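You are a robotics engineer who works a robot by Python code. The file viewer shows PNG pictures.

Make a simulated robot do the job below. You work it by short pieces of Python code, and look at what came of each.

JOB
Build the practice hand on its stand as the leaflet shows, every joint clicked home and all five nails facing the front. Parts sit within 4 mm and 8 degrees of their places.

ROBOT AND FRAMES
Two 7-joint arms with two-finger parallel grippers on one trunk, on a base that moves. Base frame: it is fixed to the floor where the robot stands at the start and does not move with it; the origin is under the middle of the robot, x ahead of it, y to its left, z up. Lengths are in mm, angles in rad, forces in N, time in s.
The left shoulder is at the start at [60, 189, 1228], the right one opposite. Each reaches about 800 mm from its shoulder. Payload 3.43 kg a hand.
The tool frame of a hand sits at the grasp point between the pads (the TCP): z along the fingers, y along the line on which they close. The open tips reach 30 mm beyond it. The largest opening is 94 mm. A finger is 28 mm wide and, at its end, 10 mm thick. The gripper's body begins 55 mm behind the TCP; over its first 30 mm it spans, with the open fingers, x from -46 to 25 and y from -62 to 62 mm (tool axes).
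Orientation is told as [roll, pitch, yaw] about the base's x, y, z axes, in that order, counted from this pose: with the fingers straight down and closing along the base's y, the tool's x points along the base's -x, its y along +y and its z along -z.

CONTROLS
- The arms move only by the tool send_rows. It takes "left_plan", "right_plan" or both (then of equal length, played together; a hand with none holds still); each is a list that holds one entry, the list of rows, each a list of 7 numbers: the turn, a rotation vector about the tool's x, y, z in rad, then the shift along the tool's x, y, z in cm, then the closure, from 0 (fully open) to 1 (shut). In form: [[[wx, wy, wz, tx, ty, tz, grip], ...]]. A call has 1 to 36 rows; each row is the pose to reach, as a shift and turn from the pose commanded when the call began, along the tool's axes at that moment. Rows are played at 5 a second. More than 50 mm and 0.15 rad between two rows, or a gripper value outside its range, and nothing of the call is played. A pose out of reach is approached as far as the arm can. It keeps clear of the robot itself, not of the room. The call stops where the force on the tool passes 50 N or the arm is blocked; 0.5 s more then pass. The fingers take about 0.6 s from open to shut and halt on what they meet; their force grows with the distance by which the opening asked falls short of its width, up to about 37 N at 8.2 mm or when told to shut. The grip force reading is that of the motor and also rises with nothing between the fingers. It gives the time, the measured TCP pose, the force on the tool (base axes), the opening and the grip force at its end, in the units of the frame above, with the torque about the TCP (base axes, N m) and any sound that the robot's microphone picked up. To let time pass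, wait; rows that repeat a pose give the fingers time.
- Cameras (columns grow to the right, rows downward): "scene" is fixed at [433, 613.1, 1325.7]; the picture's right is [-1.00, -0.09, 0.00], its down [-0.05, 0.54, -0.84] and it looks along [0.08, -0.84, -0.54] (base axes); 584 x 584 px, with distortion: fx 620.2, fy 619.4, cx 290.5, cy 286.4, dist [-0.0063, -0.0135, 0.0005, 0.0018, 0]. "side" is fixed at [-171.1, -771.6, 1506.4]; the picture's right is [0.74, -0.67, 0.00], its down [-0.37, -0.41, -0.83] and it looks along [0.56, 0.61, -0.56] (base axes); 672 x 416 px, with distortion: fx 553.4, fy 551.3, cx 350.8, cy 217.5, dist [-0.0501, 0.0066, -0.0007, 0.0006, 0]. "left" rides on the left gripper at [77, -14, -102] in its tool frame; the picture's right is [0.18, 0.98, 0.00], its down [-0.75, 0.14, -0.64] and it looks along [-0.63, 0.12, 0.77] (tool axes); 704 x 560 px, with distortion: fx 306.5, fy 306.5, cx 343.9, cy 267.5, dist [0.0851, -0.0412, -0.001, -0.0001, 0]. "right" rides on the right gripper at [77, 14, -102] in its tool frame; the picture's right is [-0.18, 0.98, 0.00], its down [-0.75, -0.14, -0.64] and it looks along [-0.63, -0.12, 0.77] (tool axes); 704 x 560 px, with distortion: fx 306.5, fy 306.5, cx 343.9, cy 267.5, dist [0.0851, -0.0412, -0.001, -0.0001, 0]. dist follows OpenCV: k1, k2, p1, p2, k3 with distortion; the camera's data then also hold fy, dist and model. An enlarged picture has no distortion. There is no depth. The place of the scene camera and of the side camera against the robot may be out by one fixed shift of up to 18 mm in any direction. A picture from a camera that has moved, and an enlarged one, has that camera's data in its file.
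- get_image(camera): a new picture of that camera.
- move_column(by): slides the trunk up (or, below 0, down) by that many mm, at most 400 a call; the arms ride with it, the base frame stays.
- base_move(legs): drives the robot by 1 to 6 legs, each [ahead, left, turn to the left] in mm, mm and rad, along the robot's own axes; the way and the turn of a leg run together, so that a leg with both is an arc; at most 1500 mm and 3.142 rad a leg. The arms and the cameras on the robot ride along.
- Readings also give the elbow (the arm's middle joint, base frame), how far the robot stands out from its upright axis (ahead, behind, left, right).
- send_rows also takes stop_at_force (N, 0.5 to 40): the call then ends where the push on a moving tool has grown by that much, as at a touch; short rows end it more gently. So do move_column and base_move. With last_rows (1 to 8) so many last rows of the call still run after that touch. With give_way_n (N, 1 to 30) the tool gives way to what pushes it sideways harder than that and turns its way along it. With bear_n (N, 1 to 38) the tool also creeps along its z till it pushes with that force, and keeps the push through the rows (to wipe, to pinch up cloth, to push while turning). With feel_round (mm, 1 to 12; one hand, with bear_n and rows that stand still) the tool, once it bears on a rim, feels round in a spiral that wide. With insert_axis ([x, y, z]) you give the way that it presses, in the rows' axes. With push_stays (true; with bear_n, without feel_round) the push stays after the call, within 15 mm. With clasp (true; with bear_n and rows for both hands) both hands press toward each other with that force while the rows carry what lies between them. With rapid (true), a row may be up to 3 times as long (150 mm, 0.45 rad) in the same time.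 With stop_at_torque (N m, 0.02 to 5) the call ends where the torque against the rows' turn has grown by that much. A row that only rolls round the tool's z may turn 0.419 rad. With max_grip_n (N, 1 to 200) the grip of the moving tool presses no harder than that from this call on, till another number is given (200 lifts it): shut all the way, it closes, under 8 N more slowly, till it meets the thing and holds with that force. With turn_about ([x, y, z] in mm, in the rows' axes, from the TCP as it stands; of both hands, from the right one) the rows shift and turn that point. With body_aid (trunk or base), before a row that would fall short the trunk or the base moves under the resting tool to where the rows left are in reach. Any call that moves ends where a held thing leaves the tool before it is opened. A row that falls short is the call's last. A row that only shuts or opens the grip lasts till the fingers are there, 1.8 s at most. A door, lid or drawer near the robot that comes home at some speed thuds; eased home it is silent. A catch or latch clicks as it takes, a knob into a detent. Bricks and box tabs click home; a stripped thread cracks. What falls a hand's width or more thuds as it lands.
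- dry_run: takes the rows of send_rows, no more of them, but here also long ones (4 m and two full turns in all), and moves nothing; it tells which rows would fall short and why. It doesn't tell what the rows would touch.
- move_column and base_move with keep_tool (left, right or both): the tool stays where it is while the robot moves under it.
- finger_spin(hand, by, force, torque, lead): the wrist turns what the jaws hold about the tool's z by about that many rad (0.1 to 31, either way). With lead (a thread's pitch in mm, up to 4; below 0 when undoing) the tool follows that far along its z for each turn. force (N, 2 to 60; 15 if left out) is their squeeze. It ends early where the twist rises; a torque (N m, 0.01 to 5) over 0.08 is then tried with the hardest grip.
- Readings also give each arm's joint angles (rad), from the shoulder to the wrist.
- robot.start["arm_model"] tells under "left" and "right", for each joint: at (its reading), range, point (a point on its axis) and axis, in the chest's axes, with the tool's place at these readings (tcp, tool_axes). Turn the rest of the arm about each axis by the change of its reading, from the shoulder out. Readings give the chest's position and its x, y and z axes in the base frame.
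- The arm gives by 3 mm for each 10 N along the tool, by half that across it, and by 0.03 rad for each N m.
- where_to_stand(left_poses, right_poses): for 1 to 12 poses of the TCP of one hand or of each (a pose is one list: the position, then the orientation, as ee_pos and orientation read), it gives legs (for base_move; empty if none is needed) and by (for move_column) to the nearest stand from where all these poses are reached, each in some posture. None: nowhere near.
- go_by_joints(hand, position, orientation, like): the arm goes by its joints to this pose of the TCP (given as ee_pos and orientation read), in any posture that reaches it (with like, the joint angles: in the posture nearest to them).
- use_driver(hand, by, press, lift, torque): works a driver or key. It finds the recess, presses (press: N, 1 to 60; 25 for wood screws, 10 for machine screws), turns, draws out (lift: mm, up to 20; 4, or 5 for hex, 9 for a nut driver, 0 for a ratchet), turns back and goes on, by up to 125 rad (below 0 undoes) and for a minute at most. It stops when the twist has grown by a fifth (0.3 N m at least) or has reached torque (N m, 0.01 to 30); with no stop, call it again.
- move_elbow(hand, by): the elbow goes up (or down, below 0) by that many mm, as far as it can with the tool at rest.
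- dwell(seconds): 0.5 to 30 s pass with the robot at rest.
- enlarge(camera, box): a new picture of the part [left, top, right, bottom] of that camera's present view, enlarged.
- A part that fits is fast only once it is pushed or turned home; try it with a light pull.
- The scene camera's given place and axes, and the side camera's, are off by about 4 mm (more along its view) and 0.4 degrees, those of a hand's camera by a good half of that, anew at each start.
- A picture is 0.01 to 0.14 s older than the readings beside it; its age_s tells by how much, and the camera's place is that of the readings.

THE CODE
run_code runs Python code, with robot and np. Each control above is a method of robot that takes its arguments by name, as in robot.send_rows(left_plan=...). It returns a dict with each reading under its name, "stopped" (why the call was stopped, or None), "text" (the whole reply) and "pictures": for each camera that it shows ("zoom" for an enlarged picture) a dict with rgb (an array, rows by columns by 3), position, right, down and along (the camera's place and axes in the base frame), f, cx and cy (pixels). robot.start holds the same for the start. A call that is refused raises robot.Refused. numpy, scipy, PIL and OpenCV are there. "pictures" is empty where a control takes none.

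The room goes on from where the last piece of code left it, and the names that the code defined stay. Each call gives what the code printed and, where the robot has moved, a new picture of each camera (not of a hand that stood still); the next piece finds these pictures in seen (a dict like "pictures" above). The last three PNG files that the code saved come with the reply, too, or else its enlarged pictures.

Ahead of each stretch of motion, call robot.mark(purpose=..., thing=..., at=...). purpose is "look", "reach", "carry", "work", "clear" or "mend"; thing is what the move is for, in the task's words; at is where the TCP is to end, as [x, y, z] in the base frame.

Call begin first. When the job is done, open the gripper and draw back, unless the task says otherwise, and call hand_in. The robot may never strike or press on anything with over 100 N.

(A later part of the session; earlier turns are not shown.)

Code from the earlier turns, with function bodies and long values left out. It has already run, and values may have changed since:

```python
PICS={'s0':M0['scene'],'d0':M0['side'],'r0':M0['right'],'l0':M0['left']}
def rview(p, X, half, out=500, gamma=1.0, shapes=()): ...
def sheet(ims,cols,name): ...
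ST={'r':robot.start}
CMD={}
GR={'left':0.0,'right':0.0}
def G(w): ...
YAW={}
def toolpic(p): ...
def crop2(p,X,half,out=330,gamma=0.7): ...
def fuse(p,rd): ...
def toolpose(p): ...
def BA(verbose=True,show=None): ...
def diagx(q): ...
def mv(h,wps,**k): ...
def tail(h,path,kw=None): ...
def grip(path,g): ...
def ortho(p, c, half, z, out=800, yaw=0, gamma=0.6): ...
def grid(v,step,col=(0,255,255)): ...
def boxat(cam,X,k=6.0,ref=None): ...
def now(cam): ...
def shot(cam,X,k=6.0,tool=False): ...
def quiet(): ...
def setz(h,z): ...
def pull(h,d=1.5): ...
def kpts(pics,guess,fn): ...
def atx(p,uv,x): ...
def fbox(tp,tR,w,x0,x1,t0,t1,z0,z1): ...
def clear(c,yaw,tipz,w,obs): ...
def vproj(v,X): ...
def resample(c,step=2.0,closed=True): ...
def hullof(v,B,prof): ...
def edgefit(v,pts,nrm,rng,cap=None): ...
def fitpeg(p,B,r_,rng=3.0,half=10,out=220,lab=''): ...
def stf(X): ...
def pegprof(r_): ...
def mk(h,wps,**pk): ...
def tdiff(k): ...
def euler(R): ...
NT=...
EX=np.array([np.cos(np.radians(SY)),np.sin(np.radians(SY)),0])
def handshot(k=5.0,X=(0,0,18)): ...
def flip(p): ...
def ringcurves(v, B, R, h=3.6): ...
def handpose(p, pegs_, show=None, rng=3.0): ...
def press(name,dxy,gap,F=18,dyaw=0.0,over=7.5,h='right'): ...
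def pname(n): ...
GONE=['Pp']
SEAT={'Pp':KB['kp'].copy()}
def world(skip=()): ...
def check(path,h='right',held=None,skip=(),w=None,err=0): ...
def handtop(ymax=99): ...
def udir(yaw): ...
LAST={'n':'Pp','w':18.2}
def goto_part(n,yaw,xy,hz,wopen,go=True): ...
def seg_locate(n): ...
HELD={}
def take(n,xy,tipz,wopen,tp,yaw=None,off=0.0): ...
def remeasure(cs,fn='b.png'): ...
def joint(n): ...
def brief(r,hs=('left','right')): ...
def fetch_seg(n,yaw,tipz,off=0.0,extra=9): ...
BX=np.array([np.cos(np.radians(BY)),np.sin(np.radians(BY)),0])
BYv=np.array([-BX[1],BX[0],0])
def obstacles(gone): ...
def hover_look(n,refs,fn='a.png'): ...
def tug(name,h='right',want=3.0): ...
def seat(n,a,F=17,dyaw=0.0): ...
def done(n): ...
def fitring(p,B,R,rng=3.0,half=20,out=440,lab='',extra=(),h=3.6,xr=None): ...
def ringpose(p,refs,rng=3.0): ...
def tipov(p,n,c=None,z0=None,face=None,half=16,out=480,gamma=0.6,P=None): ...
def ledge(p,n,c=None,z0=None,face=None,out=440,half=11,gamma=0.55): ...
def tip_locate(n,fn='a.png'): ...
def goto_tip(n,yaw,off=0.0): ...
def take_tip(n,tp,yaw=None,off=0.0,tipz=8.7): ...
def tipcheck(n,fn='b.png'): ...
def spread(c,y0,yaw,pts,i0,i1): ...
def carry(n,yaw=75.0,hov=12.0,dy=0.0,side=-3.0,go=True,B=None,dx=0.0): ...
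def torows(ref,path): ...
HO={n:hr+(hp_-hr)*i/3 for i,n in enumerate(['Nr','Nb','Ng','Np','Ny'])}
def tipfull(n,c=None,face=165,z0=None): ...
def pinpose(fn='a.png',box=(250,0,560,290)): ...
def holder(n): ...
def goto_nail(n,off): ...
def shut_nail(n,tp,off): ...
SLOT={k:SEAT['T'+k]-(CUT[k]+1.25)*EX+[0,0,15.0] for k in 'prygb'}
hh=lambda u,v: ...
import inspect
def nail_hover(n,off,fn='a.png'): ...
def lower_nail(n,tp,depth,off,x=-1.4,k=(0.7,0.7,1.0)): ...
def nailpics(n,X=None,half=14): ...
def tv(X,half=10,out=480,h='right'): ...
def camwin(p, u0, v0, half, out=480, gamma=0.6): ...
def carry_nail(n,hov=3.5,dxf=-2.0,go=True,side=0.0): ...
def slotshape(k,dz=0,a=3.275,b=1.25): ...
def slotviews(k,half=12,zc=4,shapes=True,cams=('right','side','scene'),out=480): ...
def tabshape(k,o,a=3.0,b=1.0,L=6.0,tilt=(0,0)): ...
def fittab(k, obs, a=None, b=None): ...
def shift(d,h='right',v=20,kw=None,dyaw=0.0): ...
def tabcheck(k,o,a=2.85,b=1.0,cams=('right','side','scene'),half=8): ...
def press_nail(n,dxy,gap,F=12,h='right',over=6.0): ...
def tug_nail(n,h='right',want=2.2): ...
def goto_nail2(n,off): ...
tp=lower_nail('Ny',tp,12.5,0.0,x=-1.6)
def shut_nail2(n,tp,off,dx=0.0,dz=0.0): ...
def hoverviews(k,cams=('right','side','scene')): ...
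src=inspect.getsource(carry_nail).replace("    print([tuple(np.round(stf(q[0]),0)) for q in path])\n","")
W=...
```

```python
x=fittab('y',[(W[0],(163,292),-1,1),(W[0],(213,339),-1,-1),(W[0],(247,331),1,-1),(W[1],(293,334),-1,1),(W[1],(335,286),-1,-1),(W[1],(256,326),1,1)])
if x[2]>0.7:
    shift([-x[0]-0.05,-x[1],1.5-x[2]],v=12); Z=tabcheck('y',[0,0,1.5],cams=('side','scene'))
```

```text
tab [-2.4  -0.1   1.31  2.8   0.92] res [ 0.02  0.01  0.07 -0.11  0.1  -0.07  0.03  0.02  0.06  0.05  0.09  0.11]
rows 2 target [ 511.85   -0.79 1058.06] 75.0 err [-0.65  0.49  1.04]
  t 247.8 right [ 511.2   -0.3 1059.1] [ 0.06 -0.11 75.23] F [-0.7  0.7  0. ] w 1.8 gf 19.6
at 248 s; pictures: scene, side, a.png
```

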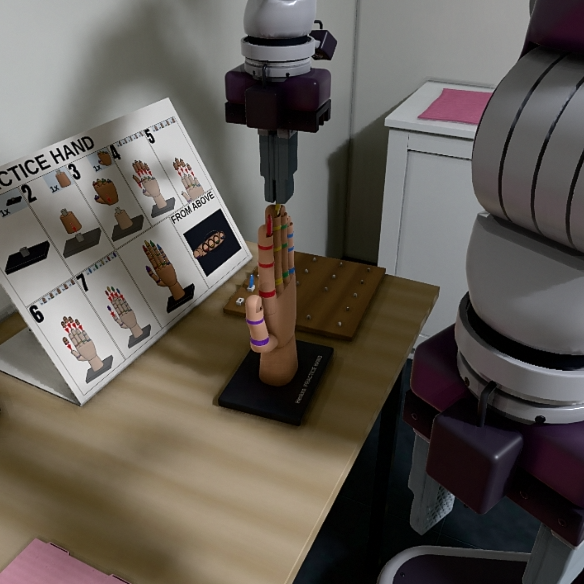

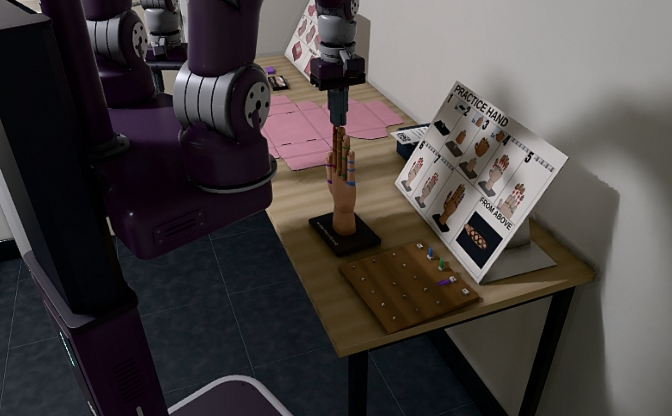

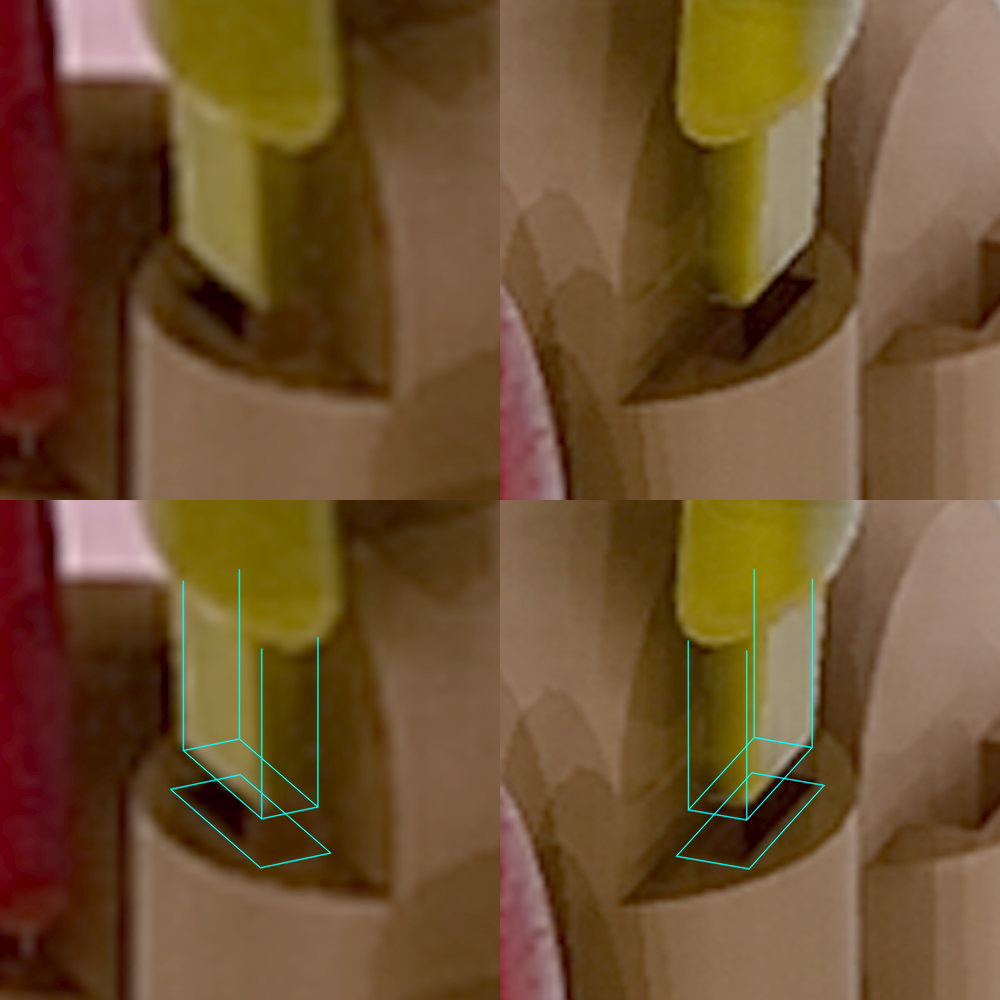

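```python
def tug_nail(n,h='right',want=2.2):
    z0=ST['r'][h+'_ee_pos'][2]; tot=0
    for it in range(2):
        fz=ST['r'][h+'_wrist_force'][2]; d=float(np.clip((fz+want)/(2.45 if it==0 else 2.8),0.6,7.0)); tot+=d
        robot.mark(purpose='work',thing=pname(n),at=[float(x) for x in CMD[h][0]+[0,0,d]])
        r=pull(h,d); dz=r[h+'_ee_pos'][2]-z0; f=r[h+'_wrist_force'][2]
        if f<-1.0 or (dz>2.5 and f<0.7): break
    print('TUG %.1f mm asked, rose %.1f, Fz %.1f'%(tot,dz,f)); return f<-1.0
def seat_nail(n,dxy,gap,h='right',cams=('side','scene')):
    ok=press_nail(n,dxy,gap,h=h); W=slotviews(n[1],half=14,zc=5,cams=cams)
    if ok:
        ok=tug_nail(n,h); W=W+slotviews(n[1],half=14,zc=5,cams=cams)
        if ok: SEAT[n]=SLOT[n[1]]+[0,0,1.0]-0.7*EX
    sheet(W,len(cams),'a.png'); return ok
print(seat_nail('Ny',(0.1,0.1),1.8))
```

```text
rows 6 target [ 511.98   -0.72 1046.26] 75.0 err [-0.68  0.72  4.84]
  t 249.3 right [ 511.3    0.  1051.1] [-0.06 -0.23 75.23] F [ 0.  -0.1 11.5] w 1.8 gf 19.5
  | heard: snap
sank 8.0 of 7.8, snap True
rows 3 target [ 511.98   -0.72 1051.86] 75.0 err [-0.78  0.52 -0.56]
  t 250.0 right [ 511.2   -0.2 1051.3] [ 0.06 -0.11 75.23] F [ 0.2 -0.1 -0.4] w 1.8 gf 20.2
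rows 3 target [ 511.98   -0.72 1052.5 ] 75.0 err [-0.48  0.32 -1.1 ]
  t 250.7 right [ 511.5   -0.4 1051.4] [ 0.17 -0.11 75.23] F [ 0.4 -0.1 -3.7] w 1.8 gf 20.1
TUG 6.2 mm asked, rose 0.3, Fz -3.7
True
at 251 s; pictures: scene, right, side, a.png
```

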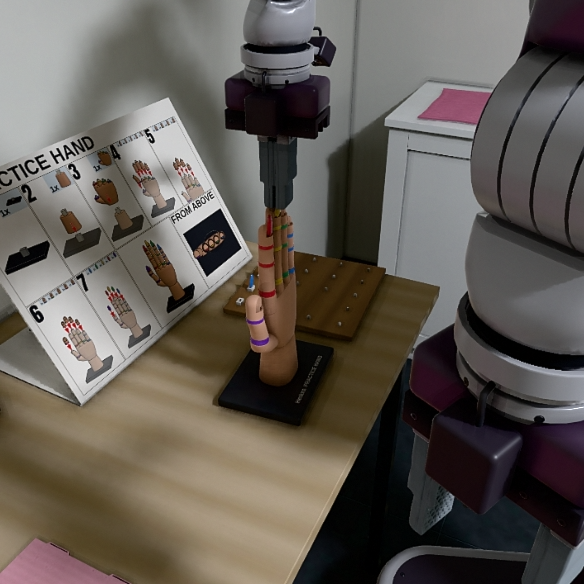

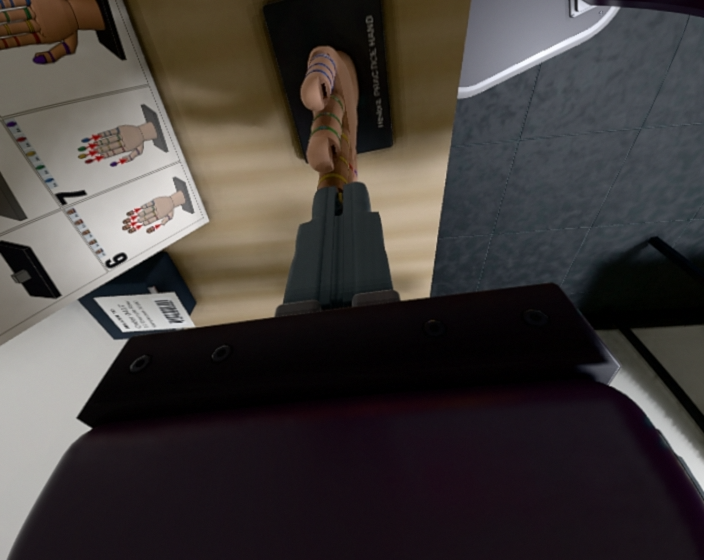

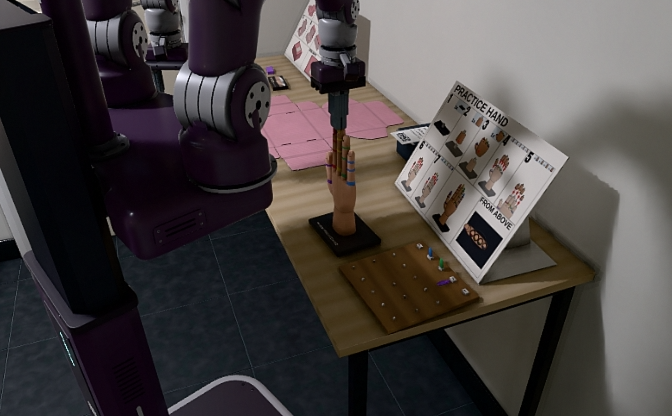

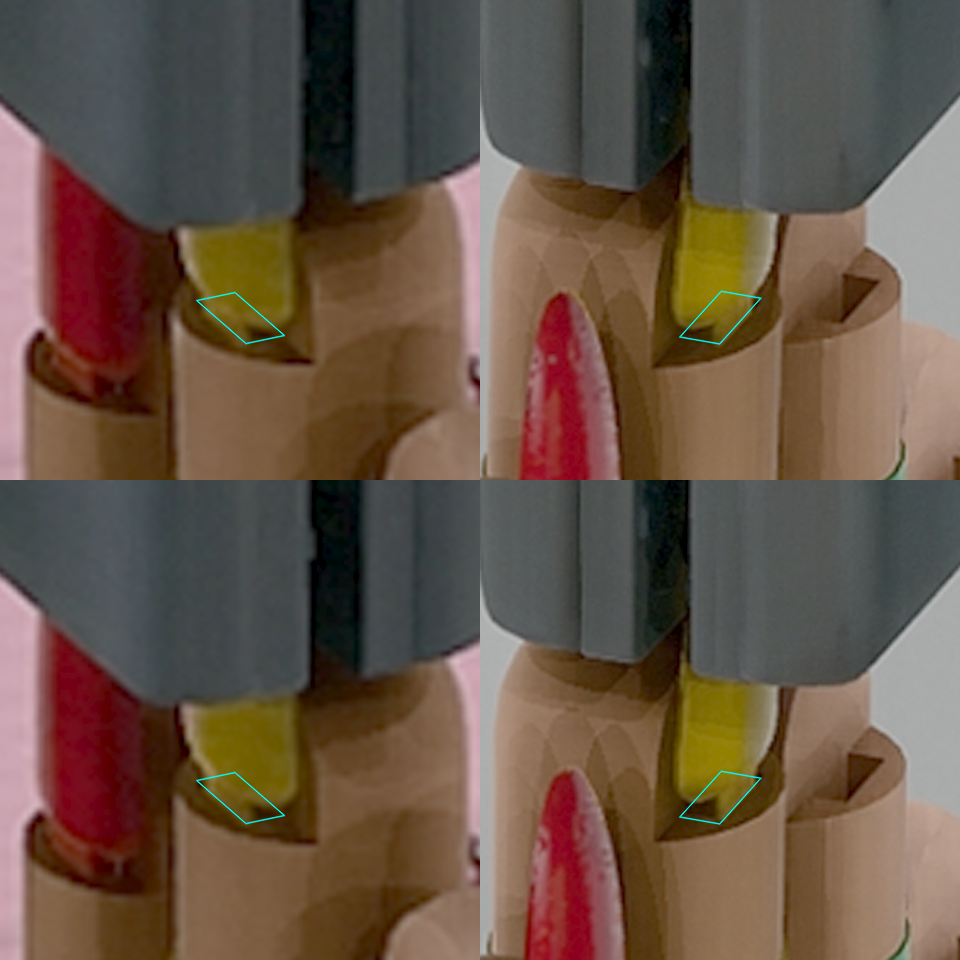

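```python
tp=goto_nail2('Ng',-5.5)
W=slotviews('y',half=30,zc=5,cams=('side','scene'),shapes=False); sheet(W,2,'b.png')
```

```text
clearance {'tip': (3.9, 'Ny', 0), 'fing': (20.4, 'Ny', 0), 'body': (69.5, 'Tg', 7)}
rows 15 target [ 566.9  -255.29  836.42] 74.1 err [0.4  1.09 2.08]
  t 255.6 right [ 567.3 -254.2  838.5] [-0.46  0.   74.54] F [ 0.3 -0.1 -0.2] w 18.0 gf 0.0
['pinG', 'pinH', 'pinPg', 'pinPr', 'pinPp'] res 0.92 tool-cmd [0.02 0.75 0.35] [-0.43  0.03 74.34]
tool rel holder [-1.39 -4.75 61.12]
at 256 s; pictures: scene, right, side, a.png, b.png
```

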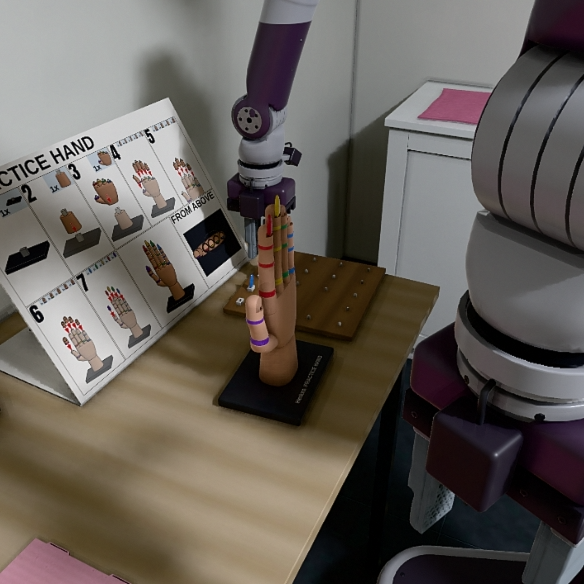

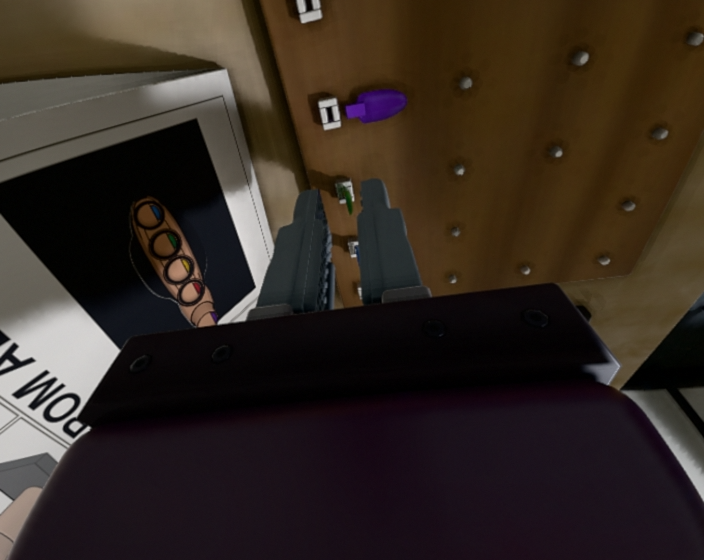

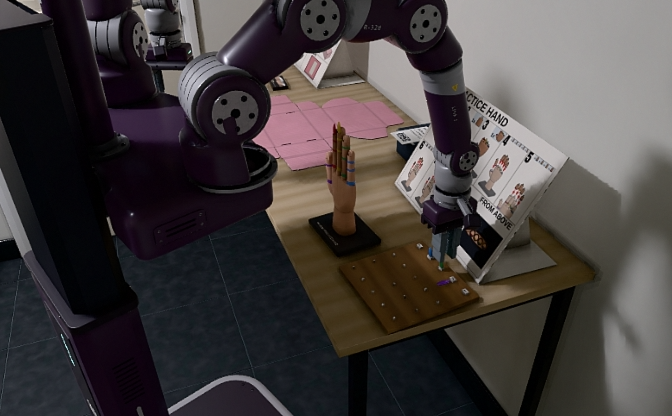

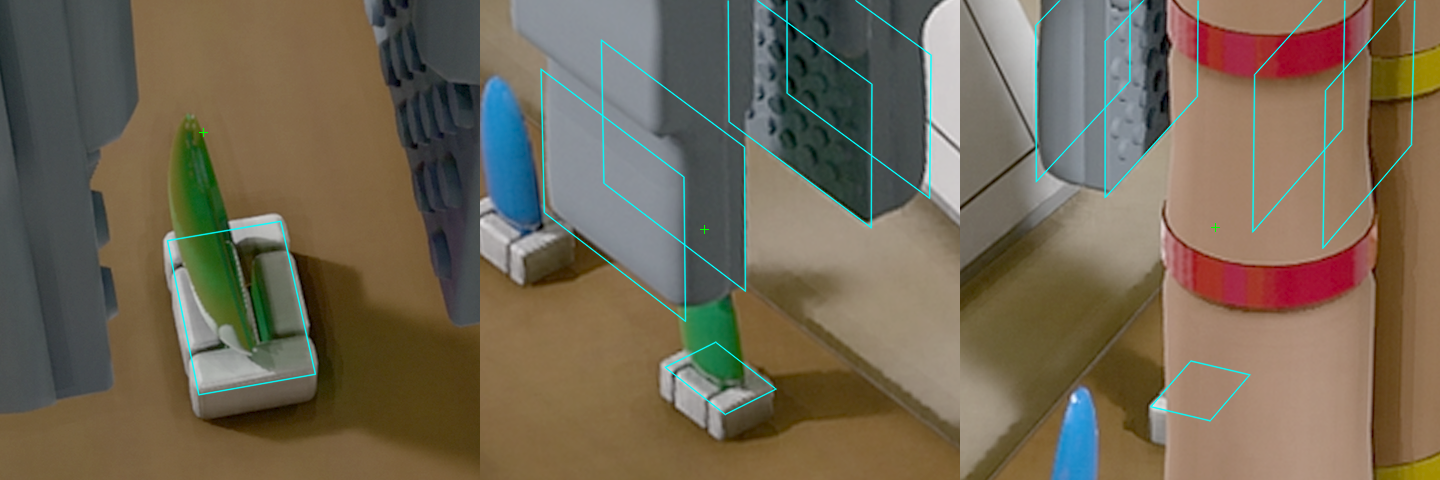

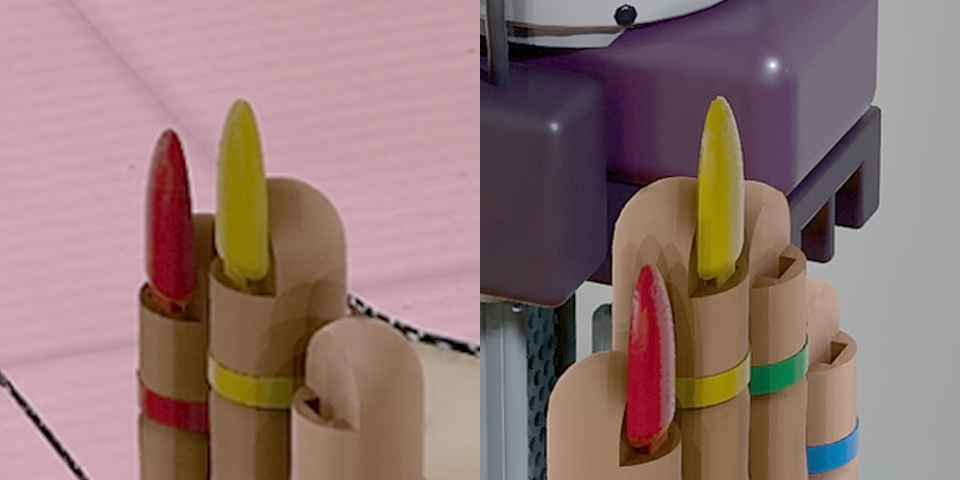

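```python
pp=shot('right',HO['Np']-22*BX-[0,0,2],k=5.0); pp['d']=PICS['tmp']['d']; PICS['Np_g1']=pp
tp=lower_nail('Ng',tp,12.9,-5.5,x=-1.3); print(tp)
pp=shot('right',HO['Np']-22*BX-[0,0,2],k=5.0); pp['d']=PICS['tmp']['d']; PICS['Np_g2']=pp
```

```text
rows 3 target [ 566.99 -255.31  817.52] 74.1 err [-1.49 -1.59  0.28]
  t 256.6 right [ 565.5 -256.9  817.8] [-0.23 -0.06 74.37] F [ 0.  -0.1 -0.1] w 14.7 gf 0.0
['pinG', 'pinPg', 'pinPr'] res 0.63 tool-cmd [-0.37 -0.18 -0.38] [-0.26 -0.04 74.32]
tool rel holder [-1.66 -5.69 41.49]
depth 13.28
[ 566.59 -255.4   817.14]
at 257 s; pictures: scene, right, side, a.png
```

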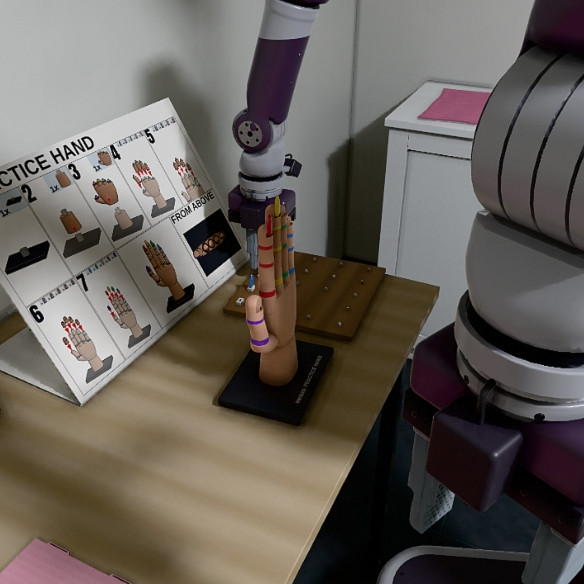

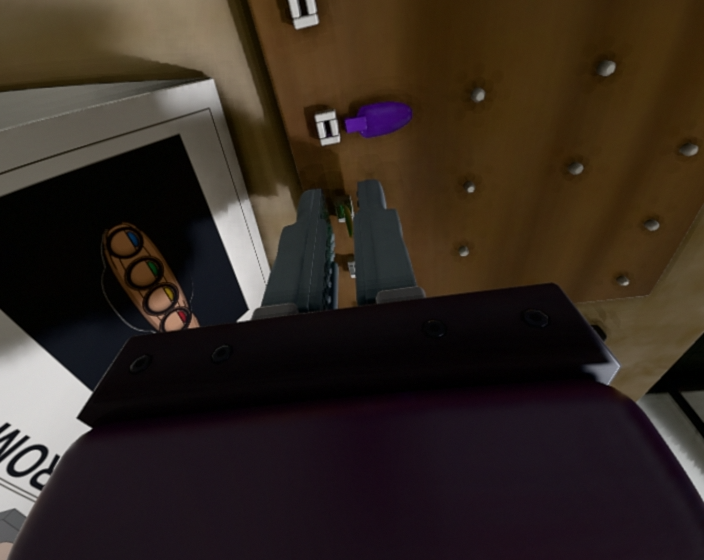

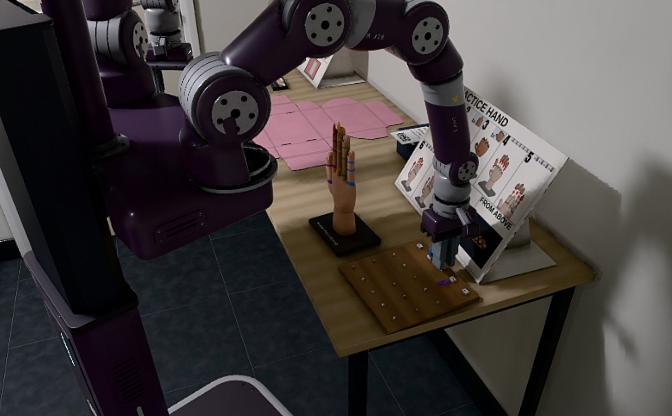

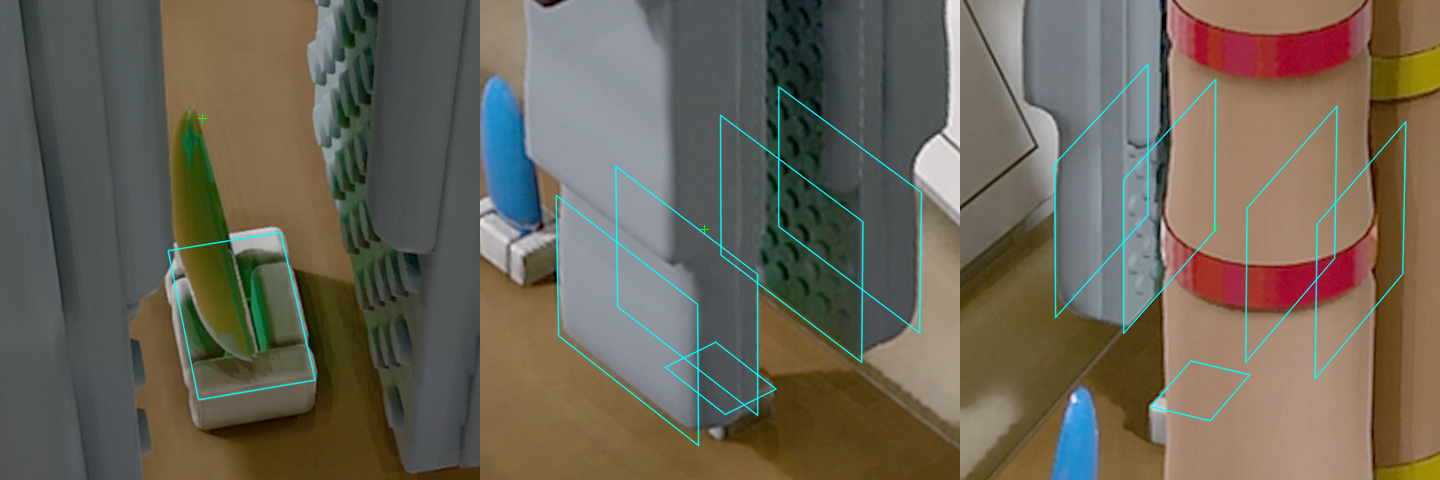

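```python
if shut_nail2('Ng',tp+[0,0,0.3],-5.7,dx=0.4,dz=0.9):
    if carry_nail('Ng',hov=4.0,dxf=-1.4,side=-2.5): W=hoverviews('g',('side','scene'))
```

```text
rows 2 target [ 567.38 -255.42  818.42] 74.1 err [ 2.22 -1.08 -0.52]
  t 257.5 right [ 569.6 -256.5  817.9] [-0.23  0.11 74.48] F [-0.6  0.2 -0.2] w 1.9 gf 36.4
clearance {'tip': (4.8, 'Ty', 16), 'fing': (16.4, 'Ny', 16), 'body': (72.9, 'Ny', 16), 'cam': (88.2, 'Np', 0)}
clearance {'tip': (13.7, 'Np', 1), 'fing': (20.0, 'Np', 0), 'body': (73.2, 'Nb', 0), 'cam': (88.2, 'Np', 0), 'held': (16.2, 'Ny', 13)}
rows 17 target [ 503.24  -26.64 1048.84] 75.0 err [-1.34 -1.46 -0.24]
  t 261.4 right [ 501.9  -28.1 1048.6] [-0.23  0.   75.17] F [0.5 0.2 0.9] w 2.0 gf 19.7
at 261 s; pictures: scene, right, side, a.png
```

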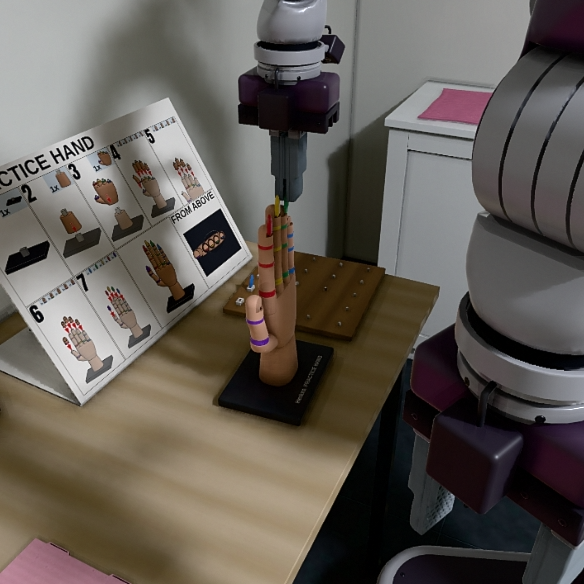

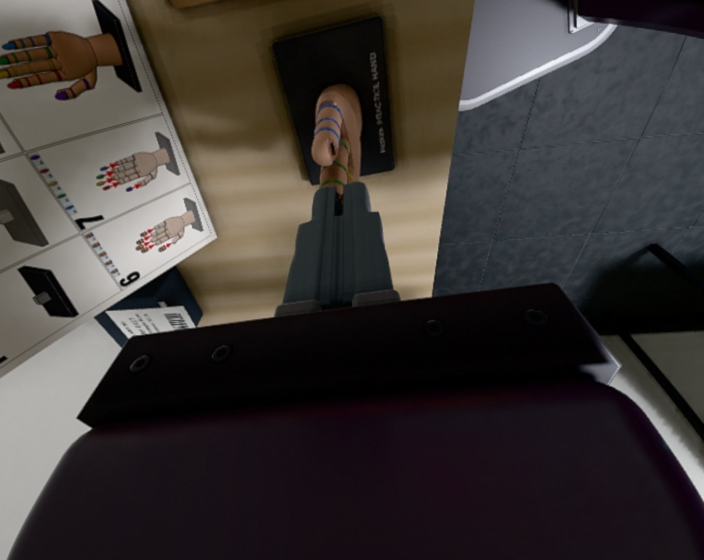

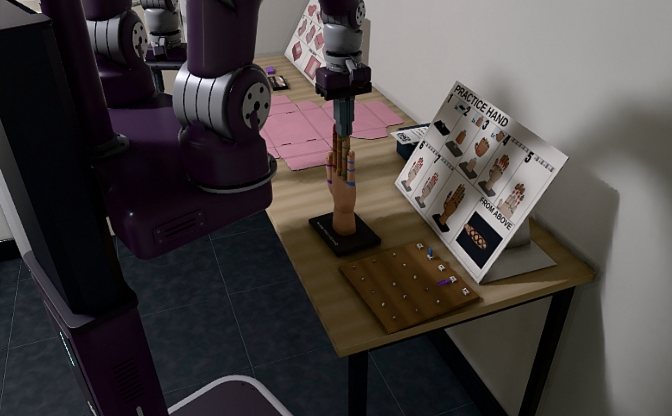

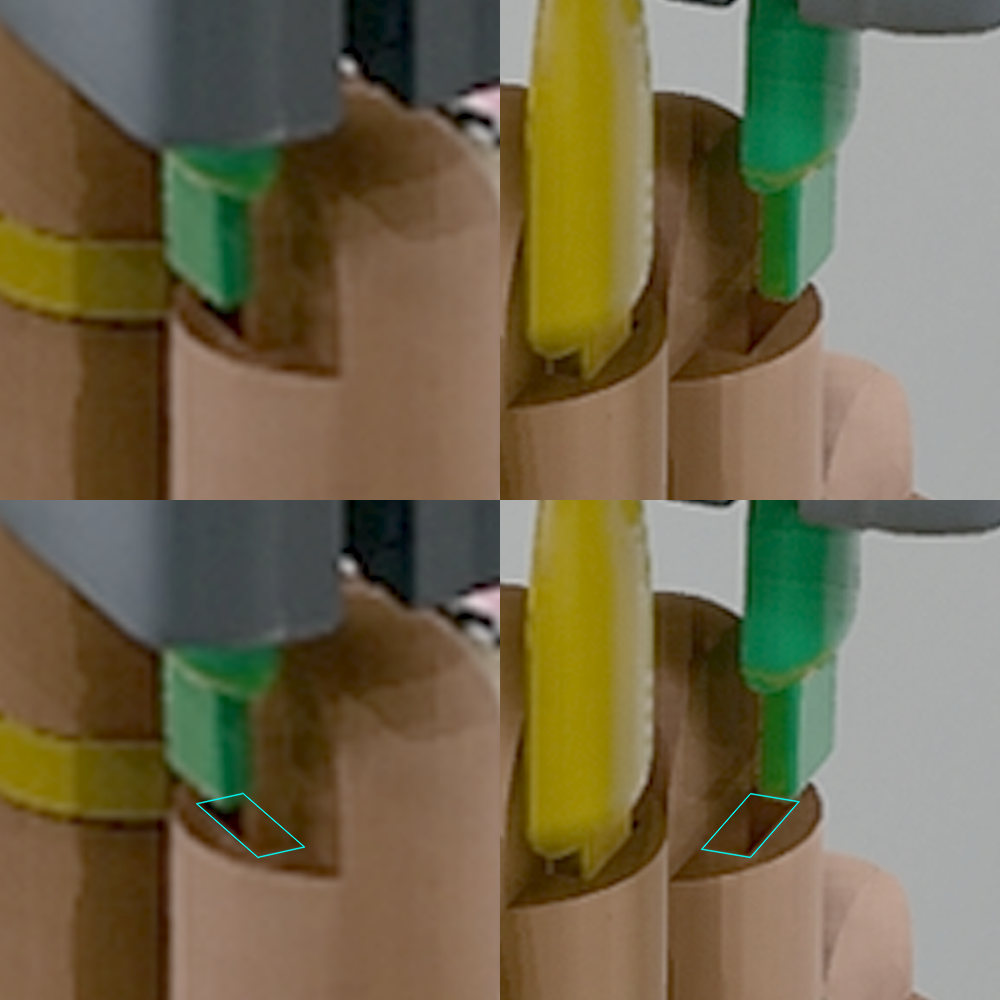

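```python
x=fittab('g',[(W[0],(168,263),-1,1),(W[0],(220,311),-1,-1),(W[0],(254,303),1,-1),(W[1],(295,303),-1,1),(W[1],(336,257),-1,-1),(W[1],(258,295),1,1)])
if x[2]>0.7:
    shift([-x[0]-0.05,-x[1],1.4-x[2]],v=12); Z=tabcheck('g',[0,0,1.4],cams=('side','scene'))
```

```text
tab [-2.28 -0.35  2.86  2.79  0.93] res [-0.02  0.09 -0.02 -0.03  0.02 -0.02 -0.02 -0.02 -0.02 -0.08  0.01  0.07]
rows 2 target [ 505.48  -26.88 1047.38] 75.0 err [-1.58  0.18  0.82]
  t 262.1 right [ 503.9  -26.7 1048.2] [-0.23  0.   75.17] F [ 0.4  1.  -1.5] w 2.0 gf 19.3
at 262 s; pictures: scene, side, a.png
```

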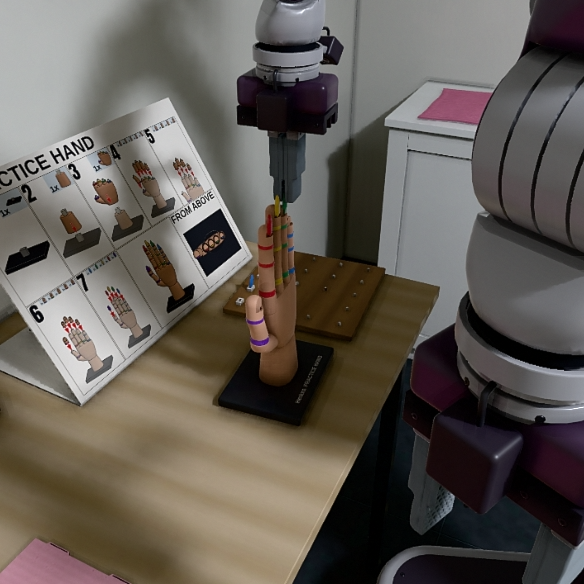

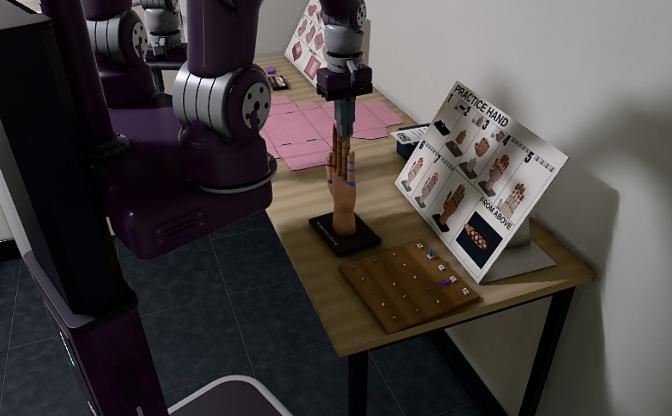

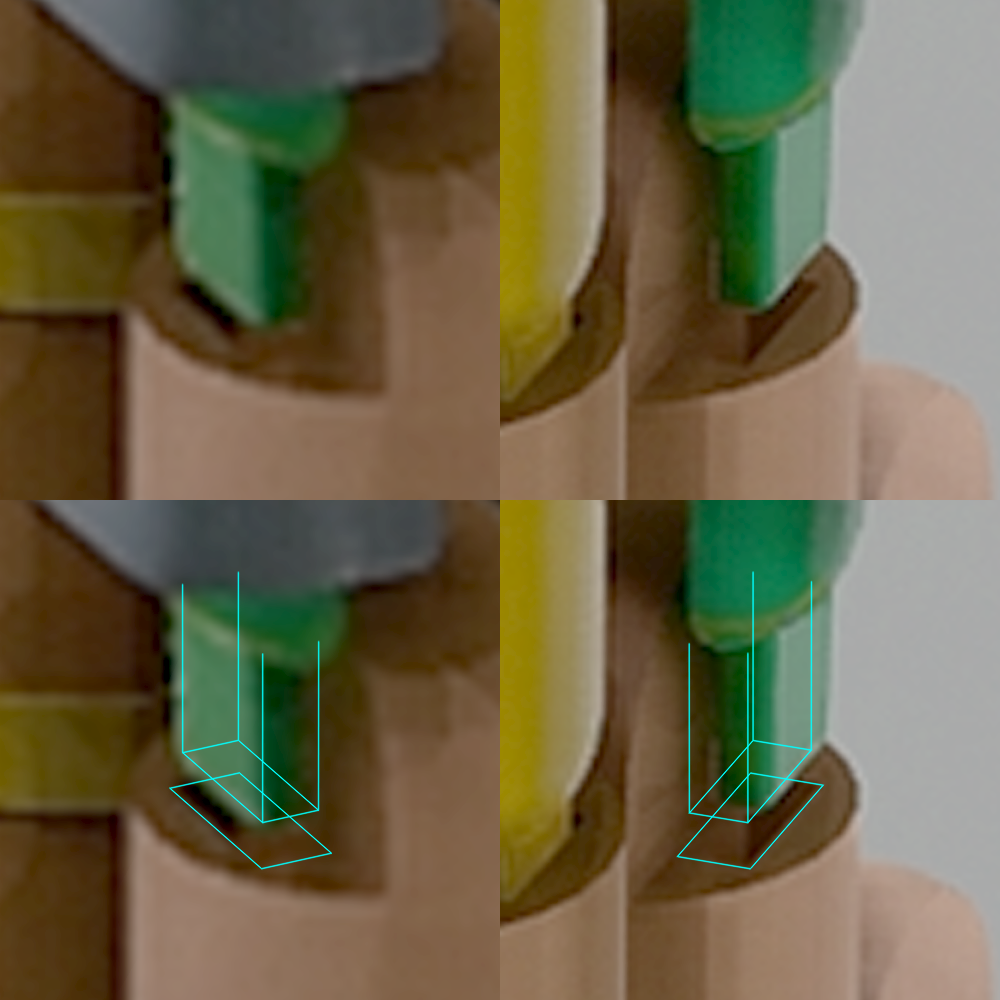

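```python
print(seat_nail('Ng',(0.4,0.5),1.4))
```

```text
rows 6 target [ 506.    -26.5  1035.98] 75.0 err [-0.3   0.2   4.52]
  t 264.1 right [ 505.7  -26.3 1040.5] [-0.23 -0.11 75.17] F [-0.7 -0.3  2.1] w 2.0 gf 19.8
  | heard: snap | stopped in row 6 (right hand): the force on the tool changed by as much as was asked; the commanded pose now l
sank 7.7 of 7.4, snap True
rows 3 target [ 506.    -26.5  1041.44] 75.0 err [-0.5   0.6  -0.84]
  t 264.8 right [ 505.5  -25.9 1040.6] [-0.23  0.   75.17] F [-0.9 -0.4 -0.6] w 2.0 gf 19.8
rows 3 target [ 506.    -26.5  1042.04] 75.0 err [-1.9  -0.6   0.26]
  t 266.1 right [ 504.1  -27.1 1042.3] [-0.29 -0.11 75.17] F [-0.9  0.   0.5] w 2.0 gf 20.2
  | heard: pop
TUG 2.4 mm asked, rose 1.8, Fz 0.5
False
at 266 s; pictures: scene, right, side, a.png
```

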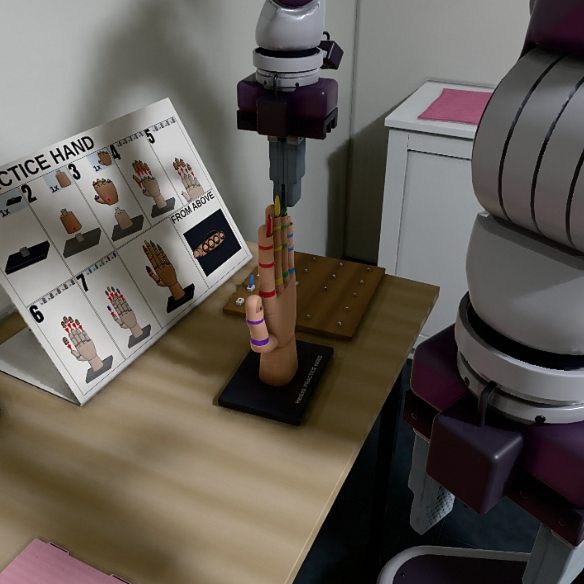

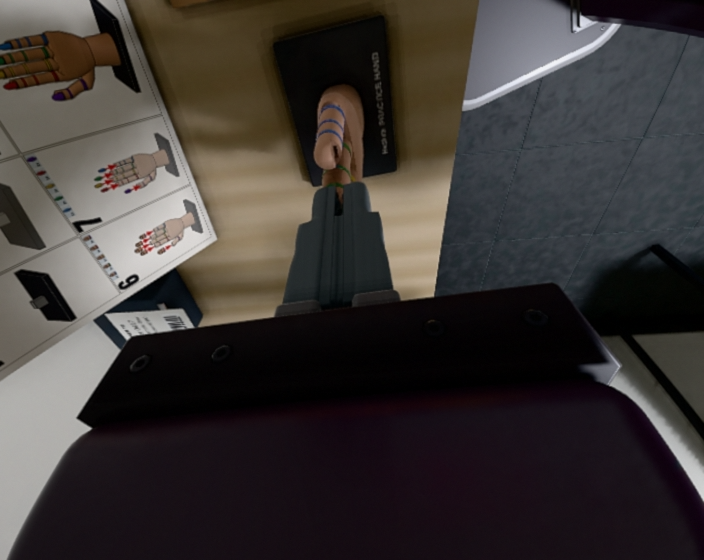

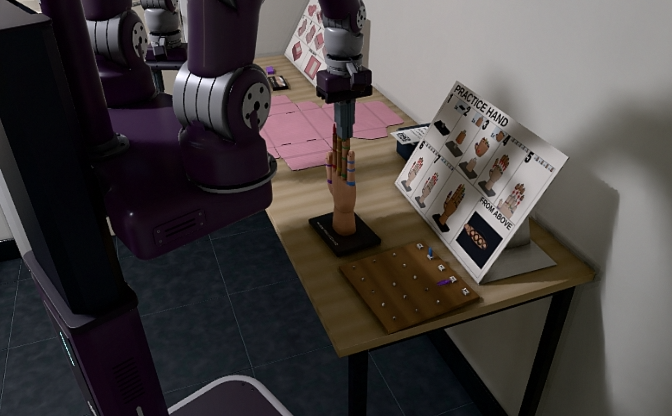

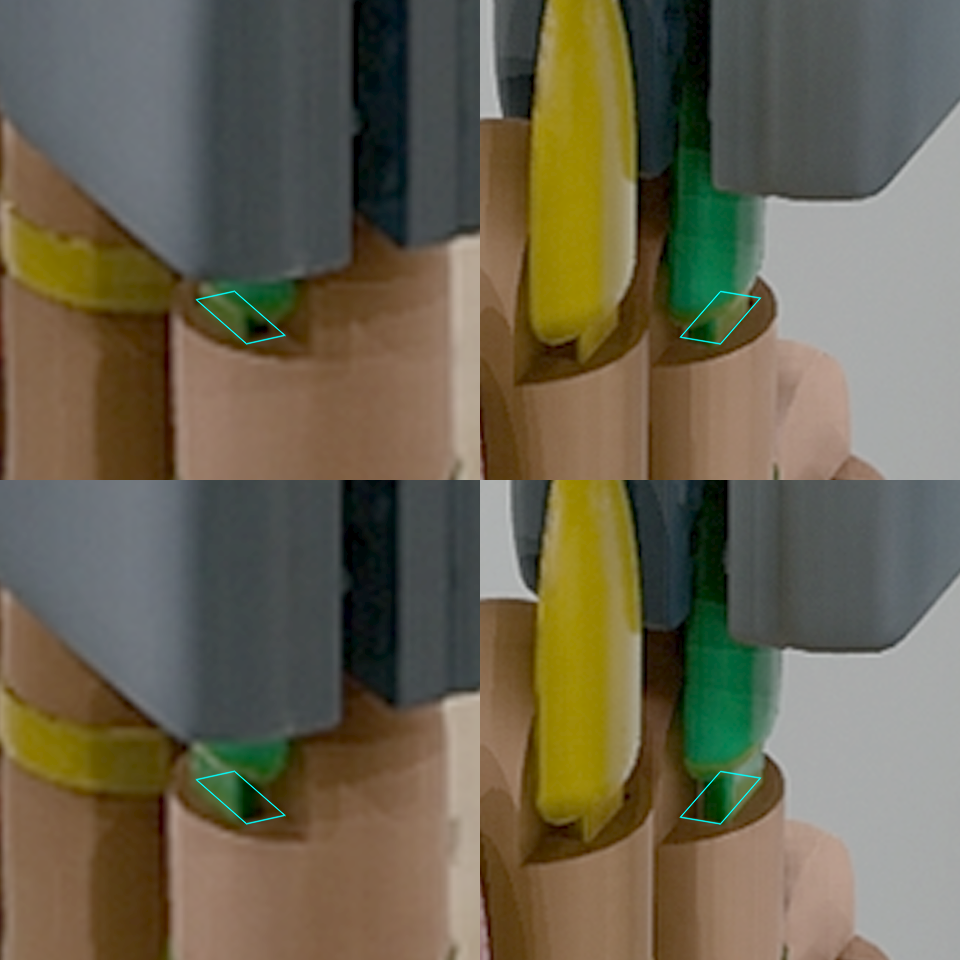

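```python
robot.mark(purpose='work',thing=pname('Ng'),at=[float(x) for x in CMD['right'][0]+[0,0,4.3]])
shift([0.2,0,4.3],v=15); Z=tabcheck('g',[0,0,0.8],cams=('side','scene'))
```

```text
rows 2 target [ 506.19  -26.55 1046.34] 75.0 err [-3.29 -0.75  0.86]
  t 266.8 right [ 502.9  -27.3 1047.2] [-0.23  0.   75.17] F [-0.2  0.1 -0.5] w 2.0 gf 20.2
at 267 s; pictures: scene, right, side, a.png
```

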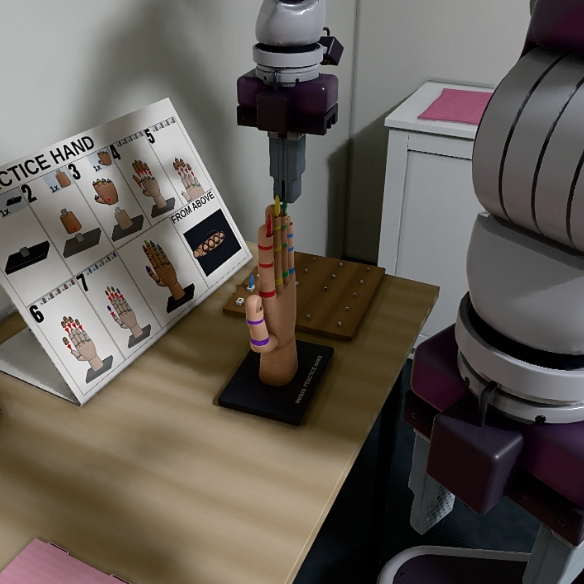

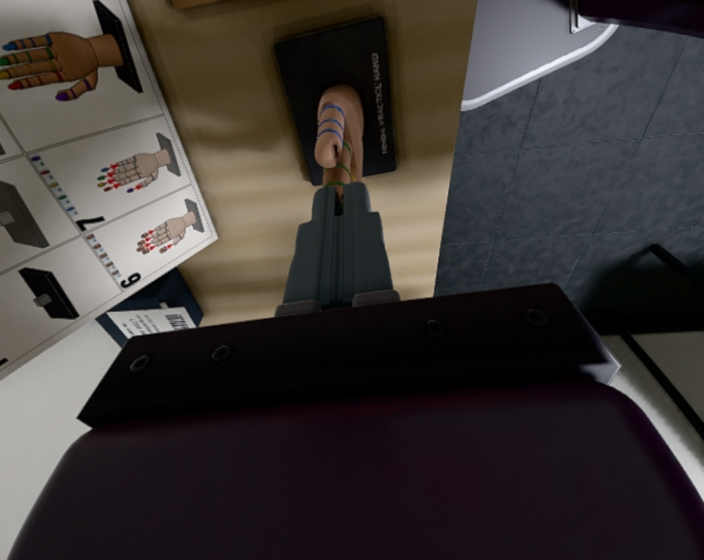

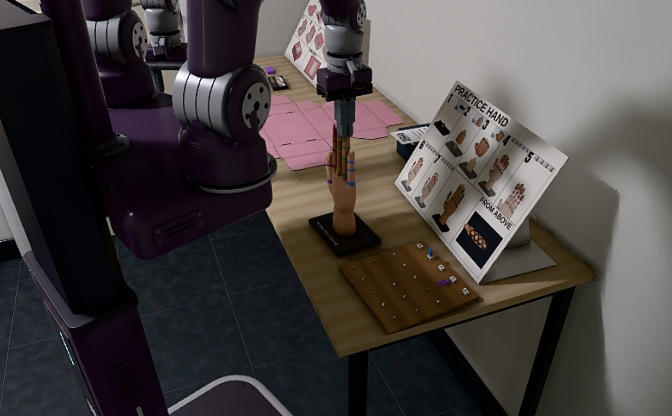

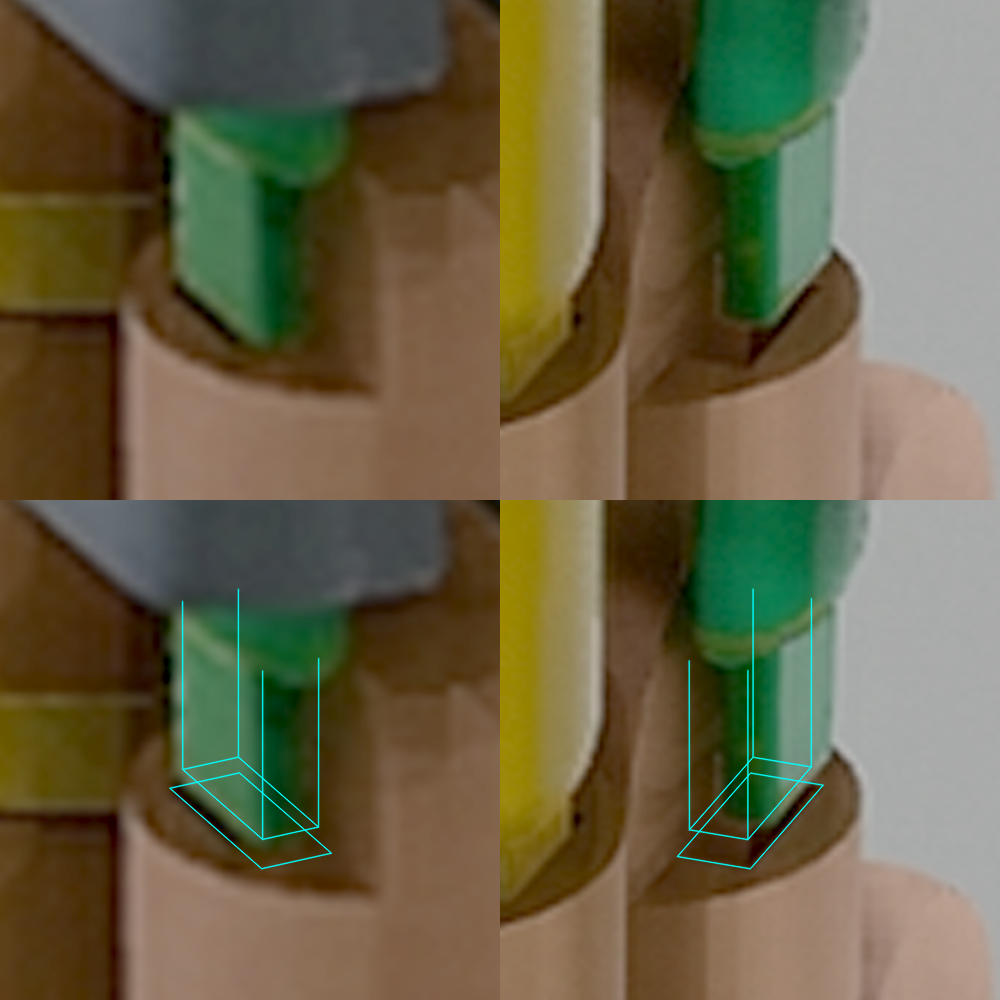

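```python
ok=press_nail('Ng',(0.45,0.7),0.85); print(ST['r']['text'].split('\n')[-1]); W=slotviews('g',half=14,zc=5,cams=('side','scene'))
def tug1(n,h='right',want=1.3,k=2.6):
    fz=ST['r'][h+'_wrist_force'][2]; d=float(np.clip((fz+want)/k,0.4,7.0))
    robot.mark(purpose='work',thing=pname(n),at=[float(x) for x in CMD[h][0]+[0,0,d]])
    p=CMD[h][0]+[0,0,d]; o=[0,0,YAW[h]]; r=tail(h,[(p,o,GR[h])]*4); print('pulled %.2f'%d); return r
if ok:
    r=tug1('Ng'); W=W+slotviews('g',half=14,zc=5,cams=('side','scene'))
sheet(W,2,'a.png')
```

```text
rows 6 target [ 506.81  -25.99 1035.49] 75.0 err [-0.91 -1.11  4.61]
  t 268.8 right [ 505.9  -27.1 1040.1] [-0.23 -0.11 75.17] F [-0.7 -0.4  3.1] w 2.0 gf 20.1
  | heard: snap | stopped in row 6 (right hand): the force on the tool changed by as much as was asked; the commanded pose now l
sank 7.1 of 6.8, snap True
stopped in row 6 (right hand): the force on the tool changed by as much as was asked; the commanded pose now lies on the row's line, as far along as the tool got
rows 4 target [ 506.81  -25.99 1040.93] 75.0 err [-1.01 -1.31 -0.73]
  t 269.7 right [ 505.8  -27.3 1040.2] [-0.23 -0.11 75.17] F [-0.7  0.1 -0.3] w 2.0 gf 19.1
pulled 1.69
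at 270 s; pictures: scene, right, side, a.png
```

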